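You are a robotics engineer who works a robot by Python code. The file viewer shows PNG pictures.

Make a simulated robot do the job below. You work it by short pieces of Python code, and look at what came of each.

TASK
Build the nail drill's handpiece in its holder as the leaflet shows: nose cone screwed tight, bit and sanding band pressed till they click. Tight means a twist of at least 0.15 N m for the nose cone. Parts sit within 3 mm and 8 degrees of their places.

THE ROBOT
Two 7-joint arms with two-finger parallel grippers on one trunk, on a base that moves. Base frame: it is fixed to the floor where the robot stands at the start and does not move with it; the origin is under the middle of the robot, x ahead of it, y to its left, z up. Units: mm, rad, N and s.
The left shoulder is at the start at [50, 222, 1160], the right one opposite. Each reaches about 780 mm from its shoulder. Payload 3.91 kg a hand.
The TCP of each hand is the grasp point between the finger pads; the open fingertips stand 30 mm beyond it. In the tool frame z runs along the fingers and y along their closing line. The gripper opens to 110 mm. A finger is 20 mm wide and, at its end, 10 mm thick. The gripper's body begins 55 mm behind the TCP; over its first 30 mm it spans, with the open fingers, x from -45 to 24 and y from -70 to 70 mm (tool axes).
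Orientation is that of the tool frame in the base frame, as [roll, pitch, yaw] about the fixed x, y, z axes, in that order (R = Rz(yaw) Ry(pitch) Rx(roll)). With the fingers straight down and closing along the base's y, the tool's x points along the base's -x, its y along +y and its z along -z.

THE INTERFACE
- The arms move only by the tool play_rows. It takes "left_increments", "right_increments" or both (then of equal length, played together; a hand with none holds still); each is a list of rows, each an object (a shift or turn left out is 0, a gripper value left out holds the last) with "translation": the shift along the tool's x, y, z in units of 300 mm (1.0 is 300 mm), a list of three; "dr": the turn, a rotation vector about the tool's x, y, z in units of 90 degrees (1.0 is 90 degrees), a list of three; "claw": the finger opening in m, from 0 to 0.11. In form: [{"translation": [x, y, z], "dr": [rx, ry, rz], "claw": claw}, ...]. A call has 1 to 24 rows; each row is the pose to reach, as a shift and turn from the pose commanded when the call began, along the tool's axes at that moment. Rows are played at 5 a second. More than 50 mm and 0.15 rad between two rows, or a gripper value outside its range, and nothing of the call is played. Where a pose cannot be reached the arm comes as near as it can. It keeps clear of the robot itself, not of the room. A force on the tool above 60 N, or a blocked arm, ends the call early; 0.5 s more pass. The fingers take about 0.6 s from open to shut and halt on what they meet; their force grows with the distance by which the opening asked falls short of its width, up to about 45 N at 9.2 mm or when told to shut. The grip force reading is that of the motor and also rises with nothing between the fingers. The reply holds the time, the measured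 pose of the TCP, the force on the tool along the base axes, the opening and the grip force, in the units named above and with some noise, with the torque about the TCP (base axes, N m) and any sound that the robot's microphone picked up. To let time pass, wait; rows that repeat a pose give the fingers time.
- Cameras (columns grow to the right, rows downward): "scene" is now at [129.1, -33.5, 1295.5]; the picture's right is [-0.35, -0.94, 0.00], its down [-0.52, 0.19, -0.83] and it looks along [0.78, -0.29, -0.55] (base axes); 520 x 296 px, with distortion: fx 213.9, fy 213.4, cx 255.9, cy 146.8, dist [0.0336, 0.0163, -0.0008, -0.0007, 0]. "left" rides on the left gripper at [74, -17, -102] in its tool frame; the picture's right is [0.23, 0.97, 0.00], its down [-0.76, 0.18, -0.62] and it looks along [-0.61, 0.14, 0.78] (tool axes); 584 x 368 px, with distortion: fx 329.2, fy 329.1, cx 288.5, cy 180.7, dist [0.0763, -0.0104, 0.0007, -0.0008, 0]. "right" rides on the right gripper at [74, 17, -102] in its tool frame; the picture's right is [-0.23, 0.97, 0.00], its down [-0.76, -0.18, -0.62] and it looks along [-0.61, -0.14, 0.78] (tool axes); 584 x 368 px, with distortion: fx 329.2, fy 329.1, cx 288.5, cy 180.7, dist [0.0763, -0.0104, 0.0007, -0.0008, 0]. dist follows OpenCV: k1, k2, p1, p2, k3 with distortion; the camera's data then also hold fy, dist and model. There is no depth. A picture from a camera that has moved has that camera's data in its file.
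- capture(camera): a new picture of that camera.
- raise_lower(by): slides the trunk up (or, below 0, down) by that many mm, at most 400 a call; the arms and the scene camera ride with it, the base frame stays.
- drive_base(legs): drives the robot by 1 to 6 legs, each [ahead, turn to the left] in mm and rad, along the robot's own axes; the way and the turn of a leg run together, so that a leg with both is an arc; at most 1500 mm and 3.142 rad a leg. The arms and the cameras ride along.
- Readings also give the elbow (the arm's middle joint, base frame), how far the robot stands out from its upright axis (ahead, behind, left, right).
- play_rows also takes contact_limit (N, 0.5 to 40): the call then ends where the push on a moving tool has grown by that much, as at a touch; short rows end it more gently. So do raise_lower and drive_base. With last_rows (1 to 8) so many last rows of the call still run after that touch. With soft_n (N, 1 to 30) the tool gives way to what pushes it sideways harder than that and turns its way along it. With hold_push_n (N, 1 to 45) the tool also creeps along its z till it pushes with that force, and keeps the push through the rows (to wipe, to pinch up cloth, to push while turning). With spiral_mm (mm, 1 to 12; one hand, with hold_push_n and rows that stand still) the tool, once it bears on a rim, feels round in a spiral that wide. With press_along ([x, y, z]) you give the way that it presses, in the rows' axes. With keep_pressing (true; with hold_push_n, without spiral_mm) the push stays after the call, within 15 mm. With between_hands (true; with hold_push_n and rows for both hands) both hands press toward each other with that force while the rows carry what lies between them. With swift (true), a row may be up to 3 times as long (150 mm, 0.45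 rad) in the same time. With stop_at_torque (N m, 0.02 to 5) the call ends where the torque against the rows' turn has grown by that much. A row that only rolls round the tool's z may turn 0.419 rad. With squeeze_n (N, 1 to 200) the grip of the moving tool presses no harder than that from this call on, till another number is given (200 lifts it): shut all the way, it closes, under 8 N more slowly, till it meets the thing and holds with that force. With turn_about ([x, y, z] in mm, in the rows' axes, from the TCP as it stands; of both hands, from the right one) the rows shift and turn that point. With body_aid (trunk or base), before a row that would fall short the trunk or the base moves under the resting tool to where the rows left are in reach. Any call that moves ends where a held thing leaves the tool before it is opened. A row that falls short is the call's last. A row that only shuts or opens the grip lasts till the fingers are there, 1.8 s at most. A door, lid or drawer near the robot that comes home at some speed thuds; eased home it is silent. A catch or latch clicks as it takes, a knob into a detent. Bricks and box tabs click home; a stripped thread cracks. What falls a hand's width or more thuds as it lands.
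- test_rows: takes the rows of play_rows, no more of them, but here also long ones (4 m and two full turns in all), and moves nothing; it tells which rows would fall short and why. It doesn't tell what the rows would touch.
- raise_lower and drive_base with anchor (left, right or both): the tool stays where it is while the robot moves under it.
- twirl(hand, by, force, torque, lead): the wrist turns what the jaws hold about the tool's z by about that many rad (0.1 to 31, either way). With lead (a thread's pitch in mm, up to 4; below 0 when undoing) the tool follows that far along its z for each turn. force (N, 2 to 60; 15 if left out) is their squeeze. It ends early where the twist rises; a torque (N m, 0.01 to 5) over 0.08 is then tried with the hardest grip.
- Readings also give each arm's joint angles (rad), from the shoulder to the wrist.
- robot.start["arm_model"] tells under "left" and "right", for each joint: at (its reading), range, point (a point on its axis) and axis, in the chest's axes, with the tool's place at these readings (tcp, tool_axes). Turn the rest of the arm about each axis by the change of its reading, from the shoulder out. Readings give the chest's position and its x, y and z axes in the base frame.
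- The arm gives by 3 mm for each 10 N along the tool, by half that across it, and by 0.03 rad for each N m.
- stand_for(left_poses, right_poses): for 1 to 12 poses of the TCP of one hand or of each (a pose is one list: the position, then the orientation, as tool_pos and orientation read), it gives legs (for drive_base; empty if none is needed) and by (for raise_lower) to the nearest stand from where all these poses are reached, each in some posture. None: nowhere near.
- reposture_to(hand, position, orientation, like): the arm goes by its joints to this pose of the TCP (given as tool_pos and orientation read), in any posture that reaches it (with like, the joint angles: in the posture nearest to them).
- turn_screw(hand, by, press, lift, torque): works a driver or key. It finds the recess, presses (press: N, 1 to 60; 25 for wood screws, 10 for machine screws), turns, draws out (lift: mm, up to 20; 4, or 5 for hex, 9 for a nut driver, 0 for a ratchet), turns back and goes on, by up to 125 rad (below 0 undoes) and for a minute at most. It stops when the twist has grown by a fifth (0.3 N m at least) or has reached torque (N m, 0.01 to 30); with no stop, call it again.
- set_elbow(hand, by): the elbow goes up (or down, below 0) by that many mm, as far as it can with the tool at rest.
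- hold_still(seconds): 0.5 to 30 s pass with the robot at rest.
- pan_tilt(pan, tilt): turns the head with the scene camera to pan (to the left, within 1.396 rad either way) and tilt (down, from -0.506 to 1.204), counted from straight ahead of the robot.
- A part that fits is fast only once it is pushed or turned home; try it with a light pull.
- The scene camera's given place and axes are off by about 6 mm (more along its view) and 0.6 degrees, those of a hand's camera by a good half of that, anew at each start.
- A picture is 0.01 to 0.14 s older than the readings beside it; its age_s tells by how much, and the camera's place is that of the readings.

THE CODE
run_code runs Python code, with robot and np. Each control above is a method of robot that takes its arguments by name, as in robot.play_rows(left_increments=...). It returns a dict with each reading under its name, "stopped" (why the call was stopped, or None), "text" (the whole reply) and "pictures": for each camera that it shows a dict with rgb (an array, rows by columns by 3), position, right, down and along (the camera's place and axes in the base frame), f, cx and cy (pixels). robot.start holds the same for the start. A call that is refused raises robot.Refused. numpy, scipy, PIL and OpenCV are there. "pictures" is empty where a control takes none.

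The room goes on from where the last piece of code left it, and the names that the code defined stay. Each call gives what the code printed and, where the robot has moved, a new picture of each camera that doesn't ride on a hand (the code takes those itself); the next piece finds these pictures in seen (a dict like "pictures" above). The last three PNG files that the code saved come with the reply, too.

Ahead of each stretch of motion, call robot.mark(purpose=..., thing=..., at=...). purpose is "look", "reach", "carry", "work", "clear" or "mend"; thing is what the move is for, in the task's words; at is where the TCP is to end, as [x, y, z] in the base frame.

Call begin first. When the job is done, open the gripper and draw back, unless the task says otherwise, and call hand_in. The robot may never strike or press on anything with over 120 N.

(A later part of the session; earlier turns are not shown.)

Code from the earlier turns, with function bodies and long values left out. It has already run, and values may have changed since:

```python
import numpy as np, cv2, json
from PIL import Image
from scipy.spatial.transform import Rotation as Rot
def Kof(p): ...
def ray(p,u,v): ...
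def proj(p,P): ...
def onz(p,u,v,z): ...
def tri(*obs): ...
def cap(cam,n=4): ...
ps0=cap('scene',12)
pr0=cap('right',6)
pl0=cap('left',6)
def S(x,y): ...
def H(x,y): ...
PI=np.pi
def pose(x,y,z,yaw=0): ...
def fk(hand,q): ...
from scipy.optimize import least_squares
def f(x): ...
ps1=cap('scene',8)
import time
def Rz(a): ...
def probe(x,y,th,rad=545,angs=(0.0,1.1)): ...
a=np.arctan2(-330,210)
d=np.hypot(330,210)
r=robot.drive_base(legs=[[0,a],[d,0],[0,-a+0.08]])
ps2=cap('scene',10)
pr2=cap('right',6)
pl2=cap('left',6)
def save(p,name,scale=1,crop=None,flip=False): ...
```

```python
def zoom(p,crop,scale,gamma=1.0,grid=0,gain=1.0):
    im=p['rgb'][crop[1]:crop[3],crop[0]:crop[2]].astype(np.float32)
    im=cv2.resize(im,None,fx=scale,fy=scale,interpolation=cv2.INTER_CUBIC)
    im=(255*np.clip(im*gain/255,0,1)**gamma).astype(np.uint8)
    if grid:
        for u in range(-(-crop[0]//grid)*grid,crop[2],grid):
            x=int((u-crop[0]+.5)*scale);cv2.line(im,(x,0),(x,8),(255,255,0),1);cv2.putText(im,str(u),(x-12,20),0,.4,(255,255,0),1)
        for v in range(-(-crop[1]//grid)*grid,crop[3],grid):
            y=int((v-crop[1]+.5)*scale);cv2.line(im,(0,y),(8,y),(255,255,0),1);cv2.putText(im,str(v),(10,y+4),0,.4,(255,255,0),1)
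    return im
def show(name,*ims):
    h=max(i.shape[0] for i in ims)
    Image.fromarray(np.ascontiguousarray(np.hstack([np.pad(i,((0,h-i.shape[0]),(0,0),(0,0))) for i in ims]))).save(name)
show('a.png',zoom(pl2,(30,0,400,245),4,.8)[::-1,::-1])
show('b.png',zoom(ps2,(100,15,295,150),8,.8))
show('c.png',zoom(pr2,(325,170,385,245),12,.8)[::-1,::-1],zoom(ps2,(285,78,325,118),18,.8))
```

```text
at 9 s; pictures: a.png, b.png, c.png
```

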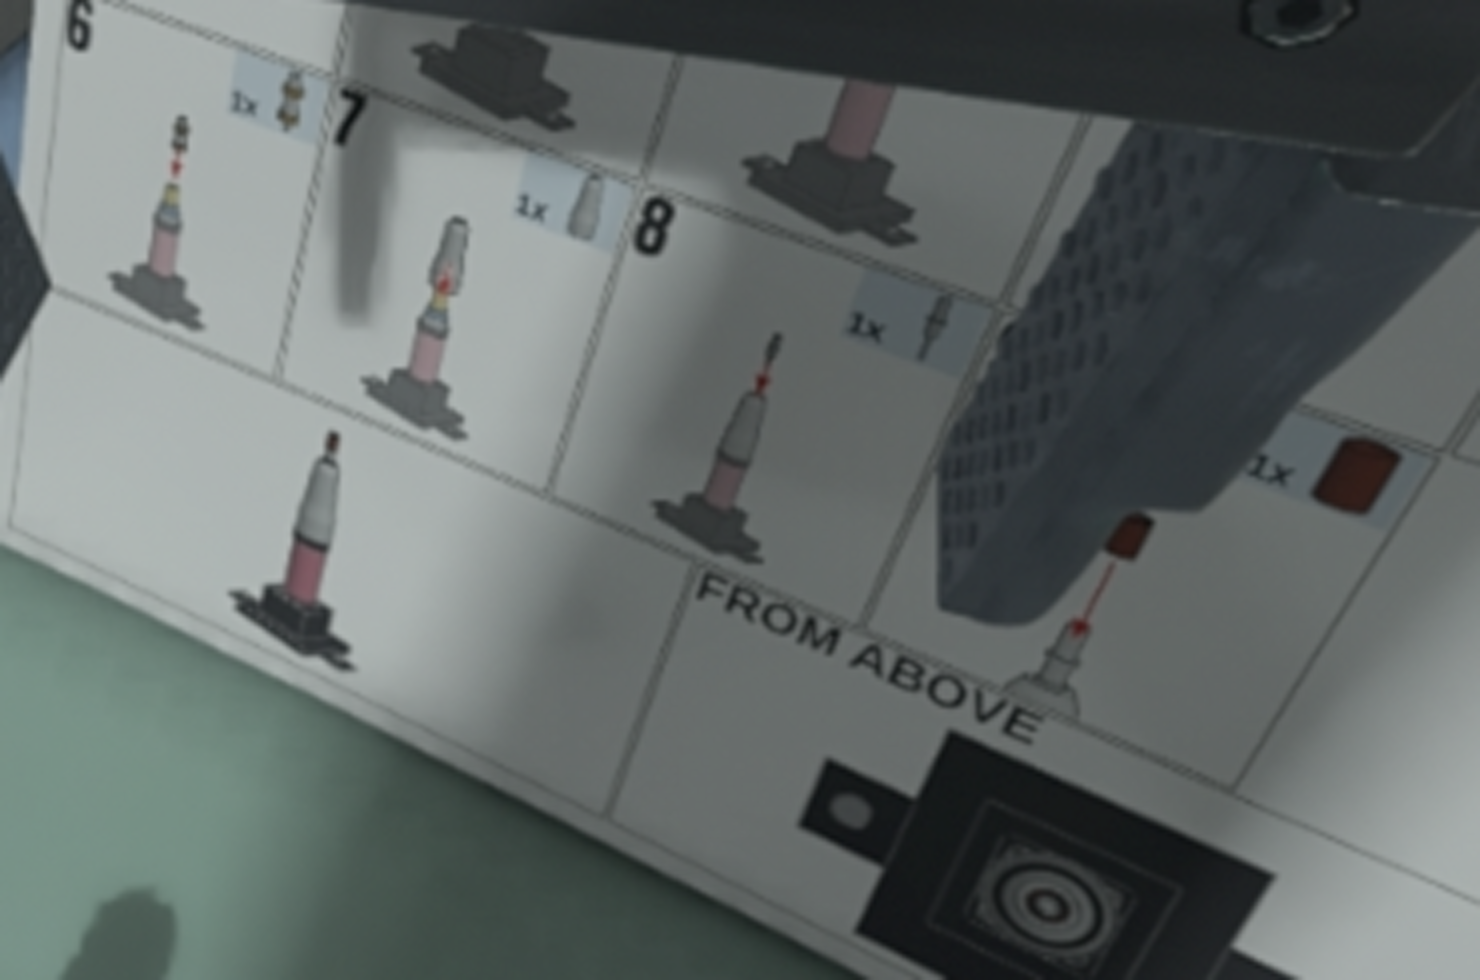

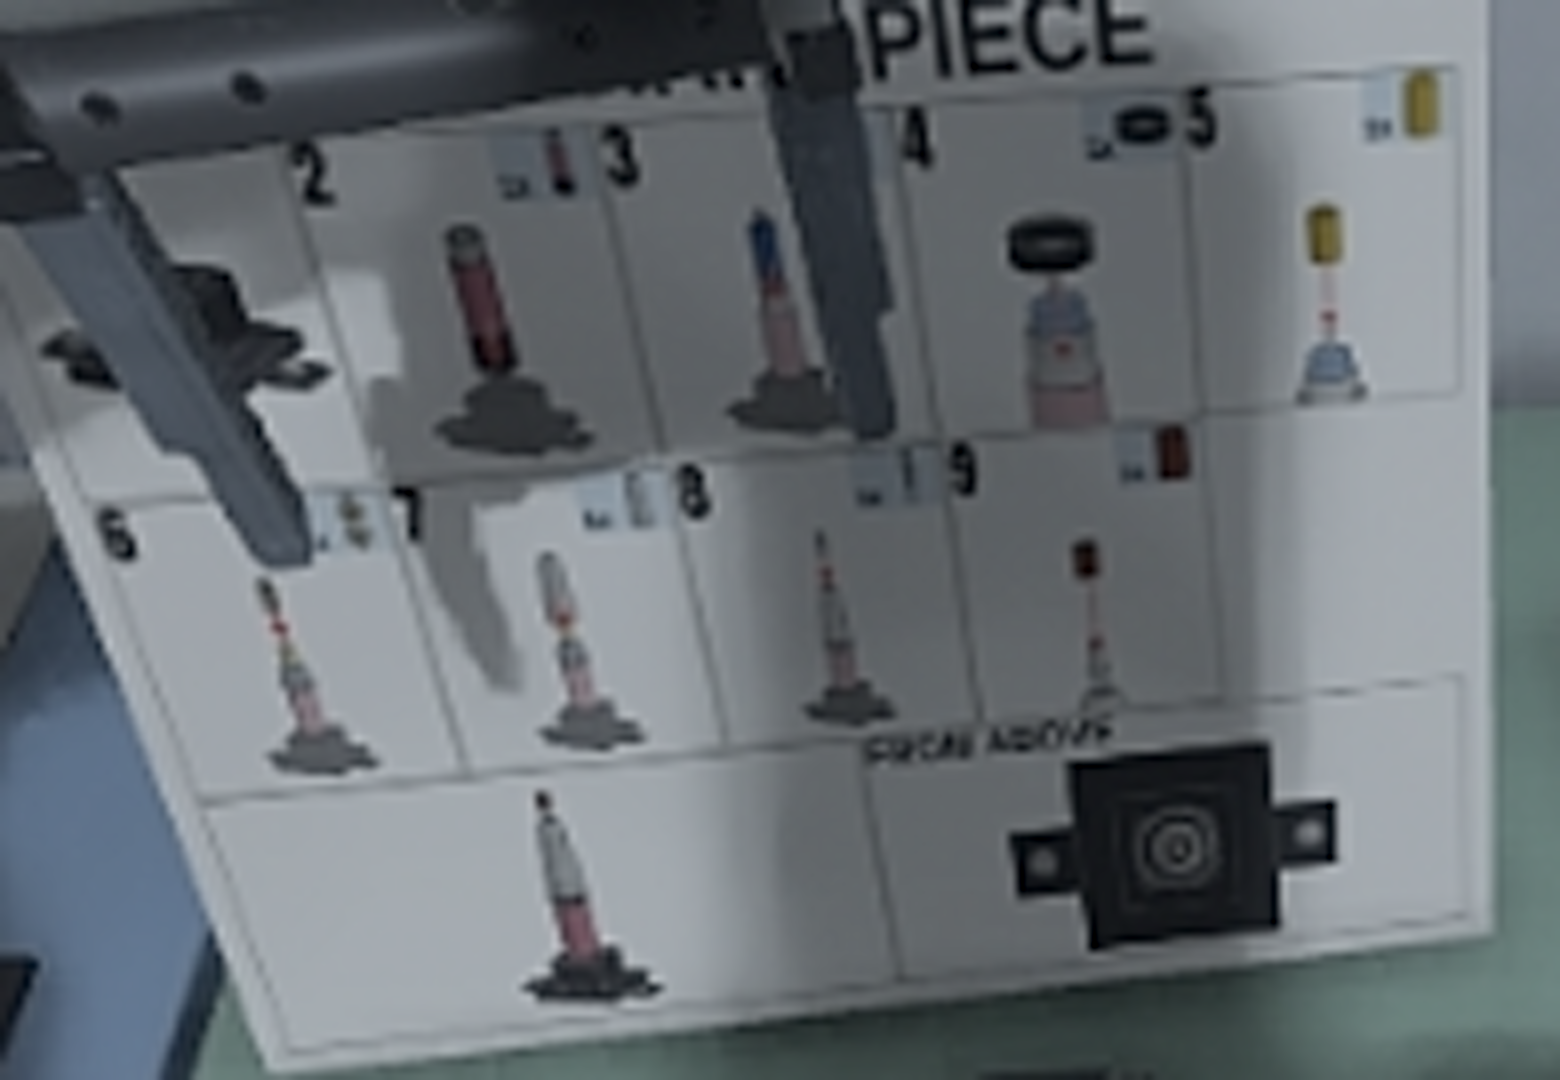

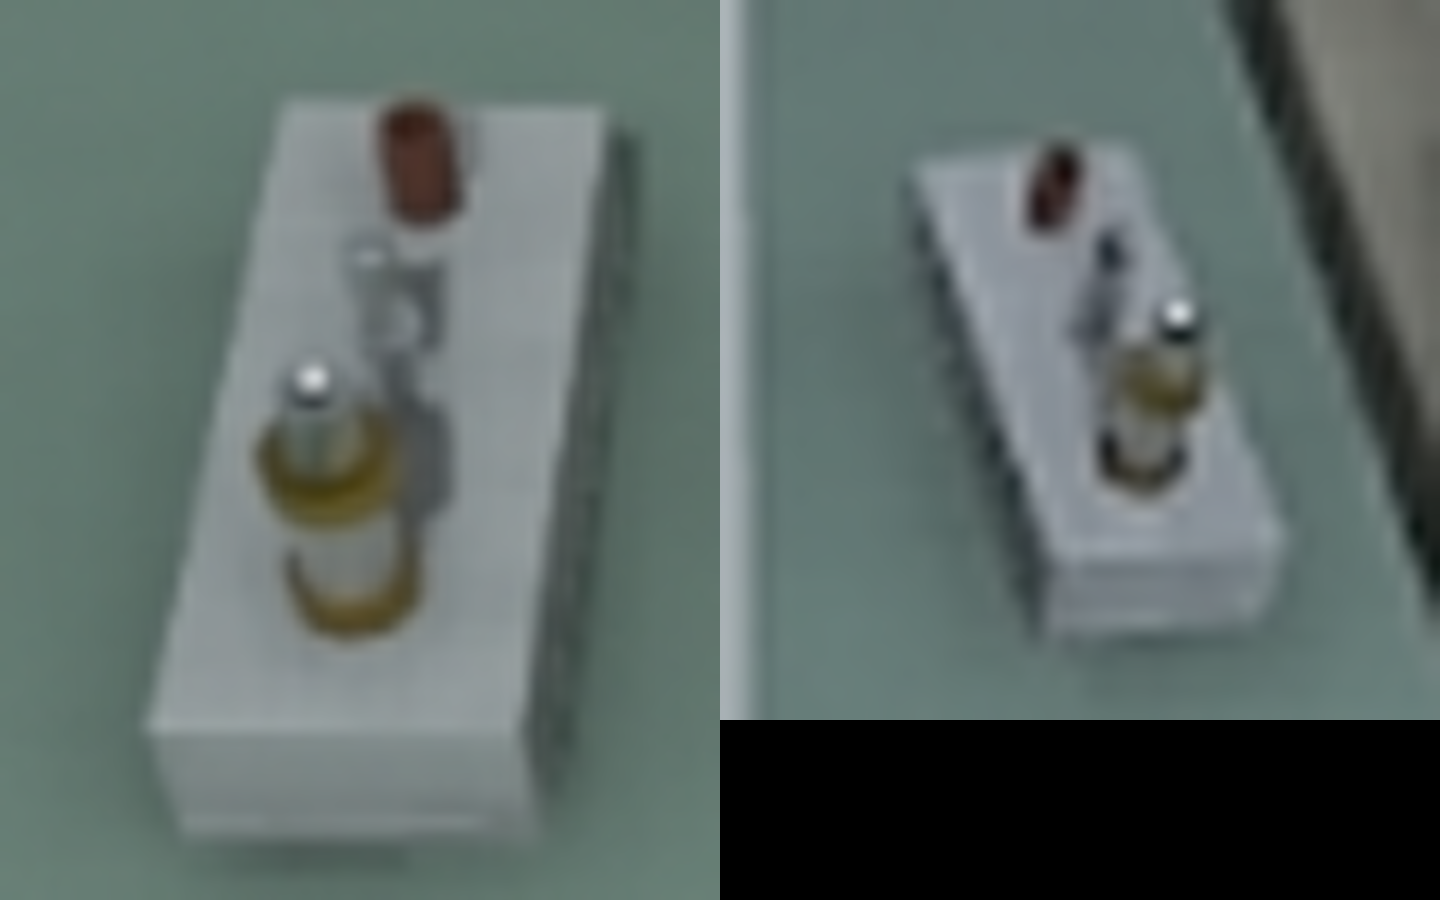

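```python
show('a.png',zoom(ps2,(145,135,345,210),8,.6,10))
show('b.png',zoom(pr0,(160,185,480,270),5,.6,10))
show('c.png',zoom(pl0,(0,45,100,125),10,.6,10),zoom(ps0,(250,165,285,205),16,.6,5))
```

```text
at 9 s; pictures: a.png, b.png, c.png
```

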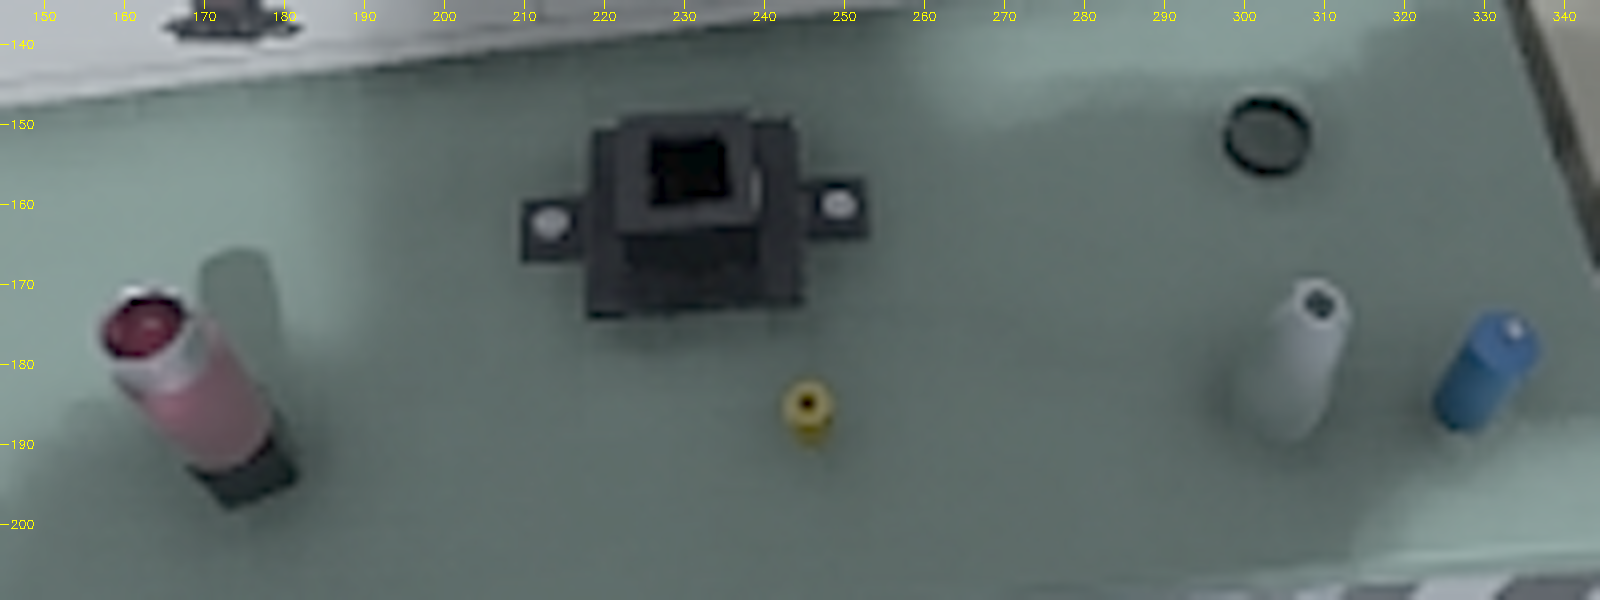

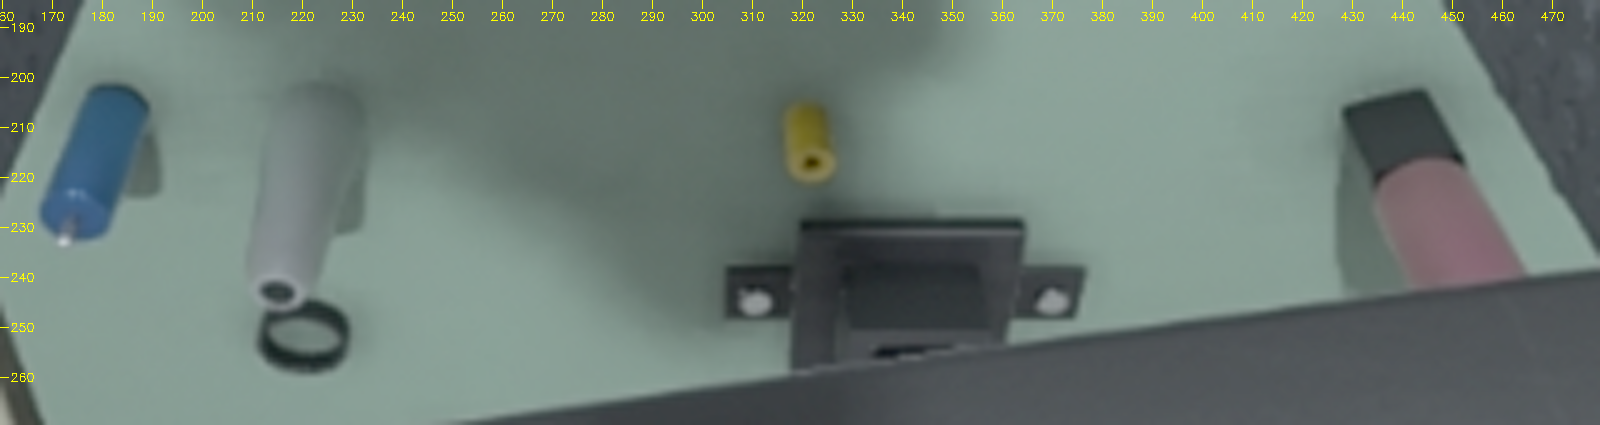

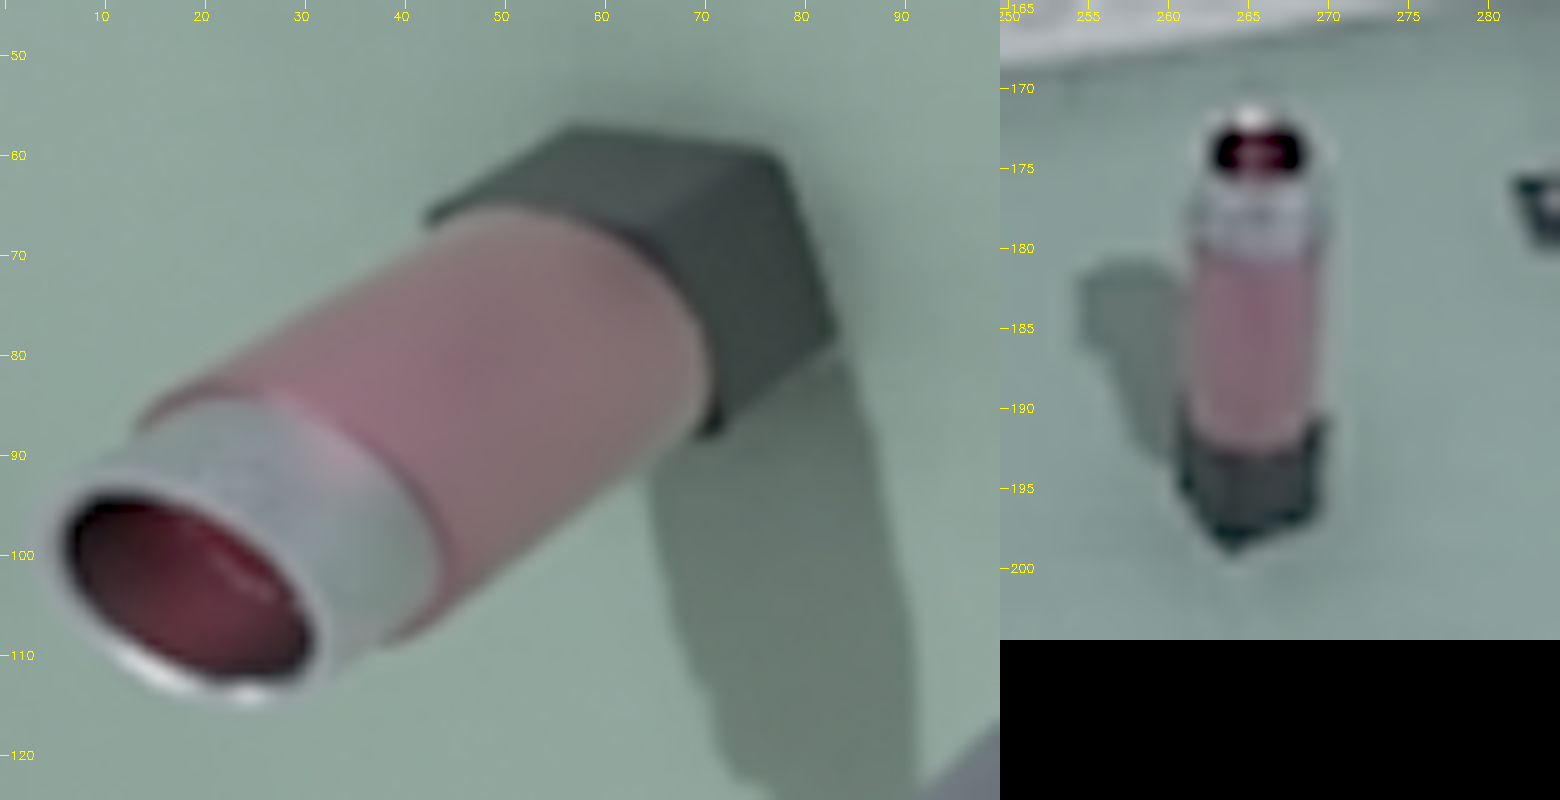

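```python
def Z(crop,s): return lambda x,y:(crop[0]+(x+.5)/s-.5,crop[1]+(y+.5)/s-.5)
def blob(p,u,v,r=3,sign=1):
    g=p['rgb'].astype(float).mean(2)*sign
    for it in range(4):
        yy,xx=np.mgrid[:g.shape[0],:g.shape[1]];m=(xx-u)**2+(yy-v)**2<=r*r
        lo=np.percentile(g[m],20);hi=g[m].max();w=np.clip(g-(lo+.3*(hi-lo)),0,.45*(hi-lo))*m
        u,v=(w*xx).sum()/w.sum(),(w*yy).sum()/w.sum()
    return u,v
def corner(p,u,v,w=3):
    g=p['rgb'].mean(2).astype(np.float32)
    c=cv2.cornerSubPix(g,np.array([[[u,v]]],np.float32),(w,w),(-1,-1),(3,40,.01))[0,0];return float(c[0]),float(c[1])
for p,c in ((ps0,'scene'),(ps1,'scene'),(ps2,'scene'),(pr0,'right'),(pr2,'right'),(pl0,'left'),(pl2,'left')): p['cam']=c
A=Z((145,135),8);B=Z((160,185),5);C=Z((0,45),10);D=Z((250,165),16);T3=Z((0,0),3)
OBS=[]
def ob(n,p,uv,s=.5): OBS.append((n,p,np.array(uv,float),s))
ob('sL',ps2,blob(ps2,*A(550,221)),.3);ob('sR',ps2,blob(ps2,*A(838,203)),.3)
ob('sL',pr0,blob(pr0,*B(1052,301),4),.3);ob('sR',pr0,blob(pr0,*B(755,302),4),.3)
ob('sL',ps0,S(512,646));ob('sR',ps0,S(664,628));ob('sR',pr2,blob(pr2,*H(1156,124),8),.4)
ob('btop',ps2,A(144,325));ob('btop',pl0,C(188,586));ob('btop',ps0,D(258,150))
ob('yel',ps2,A(807,402));ob('yel',pr0,B(811,162));ob('yel',ps0,S(693,701))
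ob('cone',ps2,A(1320,303));ob('cone',pr0,B(277,292));ob('cone',ps0,S(967,614))
ob('mot',ps2,A(1516,328));ob('mot',pr0,B(65,240));ob('mot',ps0,S(1066,628))
ob('ring',ps2,A(1267,137));ob('ring',pr0,B(304,336));ob('ring',ps0,S(879,588));ob('ring',pr2,H(848,144))
ob('bF',pr0,B(1424,88));ob('bF',pl0,C(778,150));ob('bF',ps0,D(232,558));ob('bF',ps2,A(229,510))
ob('bR',pr0,B(1342,107));ob('bR',pl0,C(572,123));ob('bR',ps2,A(301,482))
ob('LBL',ps0,S(148,615),.7);ob('LBL',ps2,T3(402,448),.7);ob('LBL',pl0,H(320,373));ob('LBL',pl2,H(808,222))
ob('LBR',ps0,S(775,526),.7);ob('LBR',ps2,T3(860,394),.7)
ob('LTR',ps0,S(740,67),.7);ob('LTR',ps2,T3(858,18),.7)
ob('fa',pl2,blob(pl2,*H(374,84),8),.3);ob('fa',ps2,blob(ps2,*T3(691,367),2.5),.3);ob('fa',ps0,blob(ps0,*S(549,487),2.2),.4)
ob('bs',pl2,blob(pl2,*H(926,245),7),.4);ob('bs',pl0,blob(pl0,*H(428,386),6),.4);ob('bs',ps2,blob(ps2,*T3(298,476),2.5),.4);ob('bs',ps0,blob(ps0,*S(14,657),2.),.5)
ob('sp',pr2,(385-(313+.5)/12-.5,245-(378+.5)/12-.5));ob('sp',ps2,Z((285,78),18)(1178-720,315));ob('sp',ps0,Z((310,115),10)(298,195),.7)
ob('rFL',pr2,(385-146/12-.5,245-728/12-.5));ob('rFL',ps2,Z((285,78),18)(1045-720,560),.7)
ob('rBL',pr2,(385-283/12-.5,245-98/12-.5));ob('rBL',ps2,Z((285,78),18)(912-720,162),.7)
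ob('band',pr2,(385-413/12-.5,245-122/12-.5));ob('band',ps2,Z((285,78),18)(1064-720,162),.7)
ob('bit',pr2,(385-370/12-.5,245-255/12-.5));ob('bit',ps2,Z((285,78),18)(1112-720,240),.7)
CAL={c:np.zeros(6) for c in ('scene','left','right')}
def corr(p,cal=None):
    d=(cal or CAL)[p['cam']];q=dict(p)
    M=np.stack([p['right'],p['down'],p['along']],1);U,_,Vt=np.linalg.svd(M);M=U@Vt
    q['position']=p['position']+M@d[:3];M=M@Rot.from_rotvec(d[3:]).as_matrix()
    q['right'],q['down'],q['along']=M.T;return q
def proj(p,P):
    P=np.atleast_2d(np.array(P,float))-p['position']
    z=P@p['along'];x=P@p['right']/z;y=P@p['down']/z;k1,k2,p1,p2,k3=p['dist'];r2=x*x+y*y;f=1+k1*r2+k2*r2*r2
    return np.stack([p['f']*(x*f+2*p1*x*y+p2*(r2+2*x*x))+p['cx'],p['fy']*(y*f+p1*(r2+2*y*y)+2*p2*x*y)+p['cy']],1)
PT={}
EXTRA=[]
def BA(verbose=True):
    names=sorted({o[0] for o in OBS});cams=list(CAL)
    x0=np.concatenate([CAL[c] for c in cams]+[tri(*[(corr(p),*uv) for n,p,uv,s in OBS if n==m])[0] for m in names])
    sg={'scene':np.array([4,4,7,.007,.007,.007]),'left':np.array([2,2,3.5,.004,.004,.004])};sg['right']=sg['left']
    def un(x): return {c:x[6*i:6*i+6] for i,c in enumerate(cams)},{m:x[18+3*i:21+3*i] for i,m in enumerate(names)}
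    def f(x):
        cal,pt=un(x);cc={};res=[]
        for n,p,uv,s in OBS:
            if id(p) not in cc: cc[id(p)]=corr(p,cal)
            res.append((proj(cc[id(p)],pt[n])[0]-uv)/s)
        return np.concatenate(res+[cal[c]/sg[c] for c in cams]+[e(cal,pt) for e in EXTRA])
    s=least_squares(f,x0,loss='soft_l1',x_scale='jac');cal,pt=un(s.x);CAL.update(cal);PT.update(pt)
    sd=np.sqrt(np.diag(np.linalg.inv(s.jac.T@s.jac)));cs,pss=un(sd)
    if verbose:
        for c in cams: print(c,cal[c][:3].round(1),np.degrees(cal[c][3:]).round(2),'+-',cs[c][:3].round(1),np.degrees(cs[c][3:]).round(2))
        for m in names: print(m,pt[m].round(1),pss[m].round(1),[ (o[1]['cam'][0],)+tuple((s.fun[2*i:2*i+2]*o[3]).round(1).tolist()) for i,o in enumerate(OBS) if o[0]==m])
    return s
np.set_printoptions(suppress=True,linewidth=160)
_=BA()
```

```text
scene [  0.7   3.2 -13.7] [-0.45  0.52  0.46] +- [2.4 2.9 2.6] [0.28 0.15 0.17]
left [-0.3  0.9 -4.5] [ 0.08  0.25 -0.12] +- [1.8 1.9 2.8] [0.22 0.25 0.14]
right [ 0.3 -0.6  4.7] [ 0.2  -0.04  0.04] +- [1.7 1.8 2.7] [0.21 0.19 0.12]
LBL [ 715.6 -137.2  784. ] [2.3 2.2 2.9] [('s', -0.2, 0.6), ('s', -0.3, 0.5), ('l', -0.1, 0.5), ('l', -0.1, -0.2)]
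LBR [ 657.1 -555.5  780.8] [6.3 4.8 8.1] [('s', 0.0, 0.0), ('s', -0.0, -0.0)]
LTR [ 801.1 -575.7 1045.9] [10.   5.7  5.6] [('s', 0.0, 0.1), ('s', -0.0, -0.0)]
bF [ 546.  -224.3  781.9] [2.3 2.1 2.8] [('r', -0.2, 0.1), ('l', 0.1, -0.1), ('s', 0.1, -0.1), ('s', -0.3, 0.2)]
bR [ 549.  -245.7  781.3] [2.3 2.1 2.8] [('r', -0.0, -0.0), ('l', -0.0, 0.0), ('s', -0.0, 0.0)]
band [ 787.6 -662.3  811.1] [4.3 2.  4.4] [('r', -0.0, -0.0), ('s', -0.0, -0.1)]
bit [ 758.9 -657.1  817.8] [3.9 2.  4.2] [('r', 0.0, 0.0), ('s', 0.0, 0.2)]
bs [708.1 -60.1 789.8] [2.4 2.2 2.8] [('l', 0.2, 0.2), ('l', 0.2, -2.8), ('s', 0.2, -0.5), ('s', 1.1, -0.6)]
btop [ 558.3 -233.5  874.4] [2.3 2.1 2.7] [('s', -0.0, 0.3), ('l', -0.0, 0.2), ('s', 0.3, 0.2)]
cone [ 487.7 -535.2  846. ] [2.7 2.3 3.3] [('s', 0.2, -0.0), ('r', 0.1, -0.1), ('s', 0.0, -0.1)]
fa [ 700.1 -401.1  824.1] [2.4 1.9 3.5] [('l', -0.1, -0.0), ('s', -0.4, 0.1), ('s', -0.1, 0.1)]
mot [ 470.1 -590.2  831.9] [2.7 2.7 3.5] [('s', 0.0, 0.0), ('r', -0.0, 0.1), ('s', -0.0, 0.2)]
rBL [ 810.1 -645.2  797.1] [4.4 2.  4.5] [('r', -0.0, -0.0), ('s', -0.0, -0.0)]
rFL [ 711.3 -627.9  796.5] [3.4 2.  4.2] [('r', 0.0, 0.0), ('s', 0.0, 0.1)]
ring [ 576.6 -572.   782.3] [2.1 2.  2.8] [('s', 0.1, -0.2), ('r', -0.0, -0.0), ('s', 0.0, 0.4), ('r', 0.1, 0.0)]
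sL [ 612.5 -333.2  785.8] [2.7 2.  3.2] [('s', -0.1, 0.0), ('r', -0.0, -0.0), ('s', 0.0, -0.5)]
sR [ 592.7 -425.1  784.7] [2.1 2.  2.5] [('s', 0.0, -0.2), ('r', -0.0, -0.1), ('s', -0.1, -0.1), ('r', 0.0, -0.0)]
sp [ 728.  -652.   830.2] [2.8 1.9 3.4] [('r', -0.0, -0.0), ('s', -0.0, -0.0), ('s', 0.0, -0.1)]
yel [ 522.4 -396.   796.5] [2.7 2.  3.4] [('s', 0.3, -0.1), ('r', 0.2, 0.1), ('s', 0.0, 0.4)]
at 9 s; pictures: none, as the robot has not moved
```

```python
from scipy.spatial.transform import Slerp
from scipy.ndimage import gaussian_filter1d
ST={}
def upd(r):
    if 'left_tool_pos' in r: ST.update({k:v for k,v in r.items() if k!='pictures'})
    return r
upd(r)
def cur(h): return np.array(ST[h+'_tool_pos'],float),Rot.from_euler('xyz',ST[h+'_orientation'])
def down(yaw): return Rot.from_euler('xyz',[PI,0,PI+yaw])
CLAW={'left':110.,'right':110.}
def plan(h,pts,R1=None,claw=None,step=42,rstep=.13,blend=20,rspan=(0,1),cspan=(0,.8),nmin=2):
    p0,R0=cur(h);R1=R0 if R1 is None else R1
    W=np.array([p0]+[np.array(p,float) for p in pts]);L=np.r_[0,np.cumsum(np.linalg.norm(np.diff(W,axis=0),axis=1))]+np.arange(len(W))*1e-6
    N=400;s=np.linspace(0,L[-1],N);Pp=np.stack([np.interp(s,L,W[:,i]) for i in range(3)],1)
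    if len(W)>2 and blend:
        ext=np.vstack([2*Pp[0]-Pp[:0:-1],Pp,2*Pp[-1]-Pp[-2::-1]]);Pp=gaussian_filter1d(ext,blend/2/L[-1]*N,axis=0)[N-1:2*N-1]
    u=s/L[-1];rv=(R0.inv()*R1).as_rotvec();fr=np.clip((u-rspan[0])/(rspan[1]-rspan[0]),0,1)
    cost=np.r_[0,np.cumsum(np.maximum(np.linalg.norm(np.diff(Pp,axis=0),axis=1)/step,np.diff(fr)*np.linalg.norm(rv)/rstep)+1e-9)]
    n=max(nmin,int(np.ceil(cost[-1]+1.8)))
    w=np.minimum(1,np.minimum(np.arange(n)+1,n-np.arange(n))*.37);t=np.cumsum(w)/w.sum()
    rows=[]
    for tt in t:
        uu=np.interp(tt*cost[-1],cost,u);p=np.array([np.interp(uu,u,Pp[:,i]) for i in range(3)])
        row={'translation':(R0.inv().apply(p-p0)/300).tolist(),'dr':(rv*np.interp(uu,u,fr)/(PI/2)).tolist()}
        if claw is not None: row['claw']=float(CLAW[h]+(claw-CLAW[h])*np.clip((uu-cspan[0])/(cspan[1]-cspan[0]),0,1))/1000
        rows.append(row)
    return rows
def brief(h,r=None):
    r=r or ST
    print('t',r['time'],'stop',r['stopped'],'pos',r[h+'_tool_pos'],'ori',r[h+'_orientation'],'F',r[h+'_ft_force'],'T',r[h+'_wrist_torque'],'gap',r[h+'_finger_gap'],'grip',r[h+'_grasp_force'],'q',r[h+'_joint angles'])
    known=set(robot.start)
    ex=[l for l in r['text'].split('\n') if l.split(':')[0] not in known]
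    if ex: print('  >>',ex)
def play(h,rows,**kw):
    r=upd(robot.play_rows(**{h+'_increments':rows},**kw))
    for w in rows:
        if 'claw' in w: CLAW[h]=w['claw']*1000
    brief(h,r);return r
def cap(cam,n=5):
    ims=[robot.capture(camera=cam)['pictures'][cam] for i in range(n)]
    q=dict(ims[-1]); q['rgb']=np.mean([i['rgb'] for i in ims[1:]],0).round().astype(np.uint8);q['cam']=cam
    if cam!='scene': q['tcp']=cur(cam);q['gap']=ST[cam+'_finger_gap']
    return q
rows=plan('left',[[566,-241,975],[558.5,-233.7,928]],down(-0.15),claw=56)
print(len(rows),robot.test_rows(left_increments=rows)['text'])
robot.mark(purpose='reach',thing='handpiece body',at=[558.5,-233.7,858])
r=play('left',rows)
pl3=cap('left');ps3=cap('scene',8)
print(robot.capture(camera='left')['text'])
show('a.png',zoom(pl3,(0,0,584,368),2.5,.7,50))
```

```text
7 every row is in reach
t 11.0 stop None pos [558.3, -233.0, 926.9] ori [3.141, -0.003, 2.99] F [-1.4, -0.3, -0.6] T [0.03, -0.01, 0.03] gap 56.7 grip 0.0 q [1.686, 0.543, -1.85, 2.061, -1.583, 1.332, -1.861]
  >> ["left joints allow a turn about the tool's z of: [1.047, -4.887]"]
taken
at 11 s; pictures: scene, a.png
```

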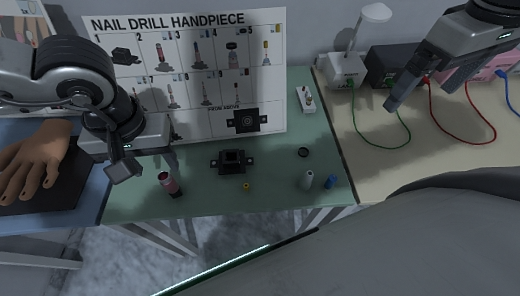

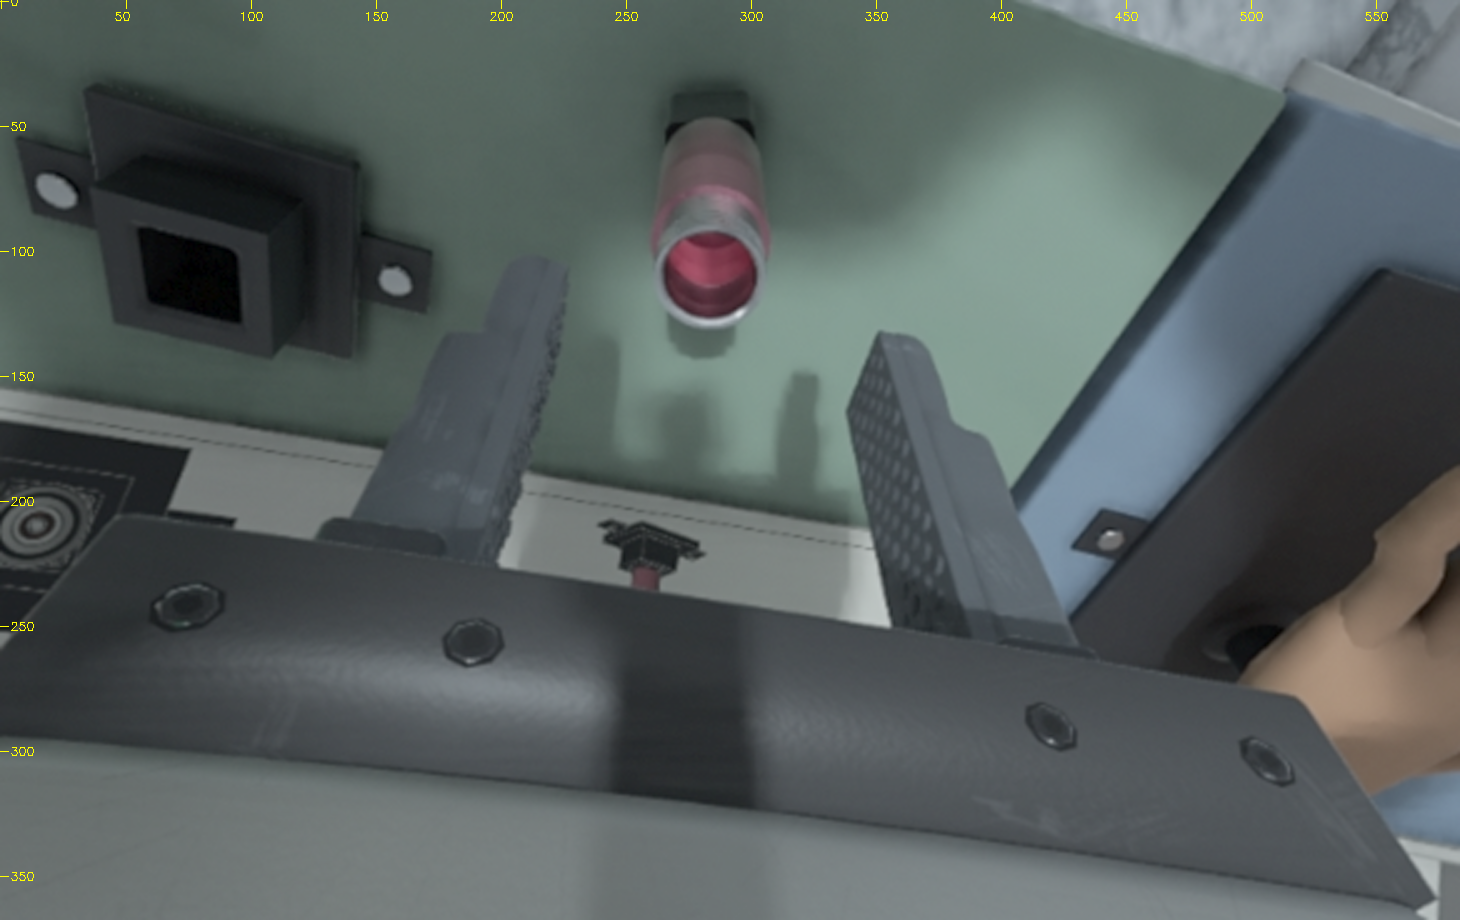

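```python
show('a.png',zoom(pl3,(0,25,185,150),8,.5,10))
show('b.png',zoom(pl3,(185,28,385,180),7,.6,10))
show('c.png',zoom(pl2,(120,80,180,150),12,.6,10),zoom(pl0,(380,135,440,205),12,.6,10))
```

```text
at 11 s; pictures: a.png, b.png, c.png
```

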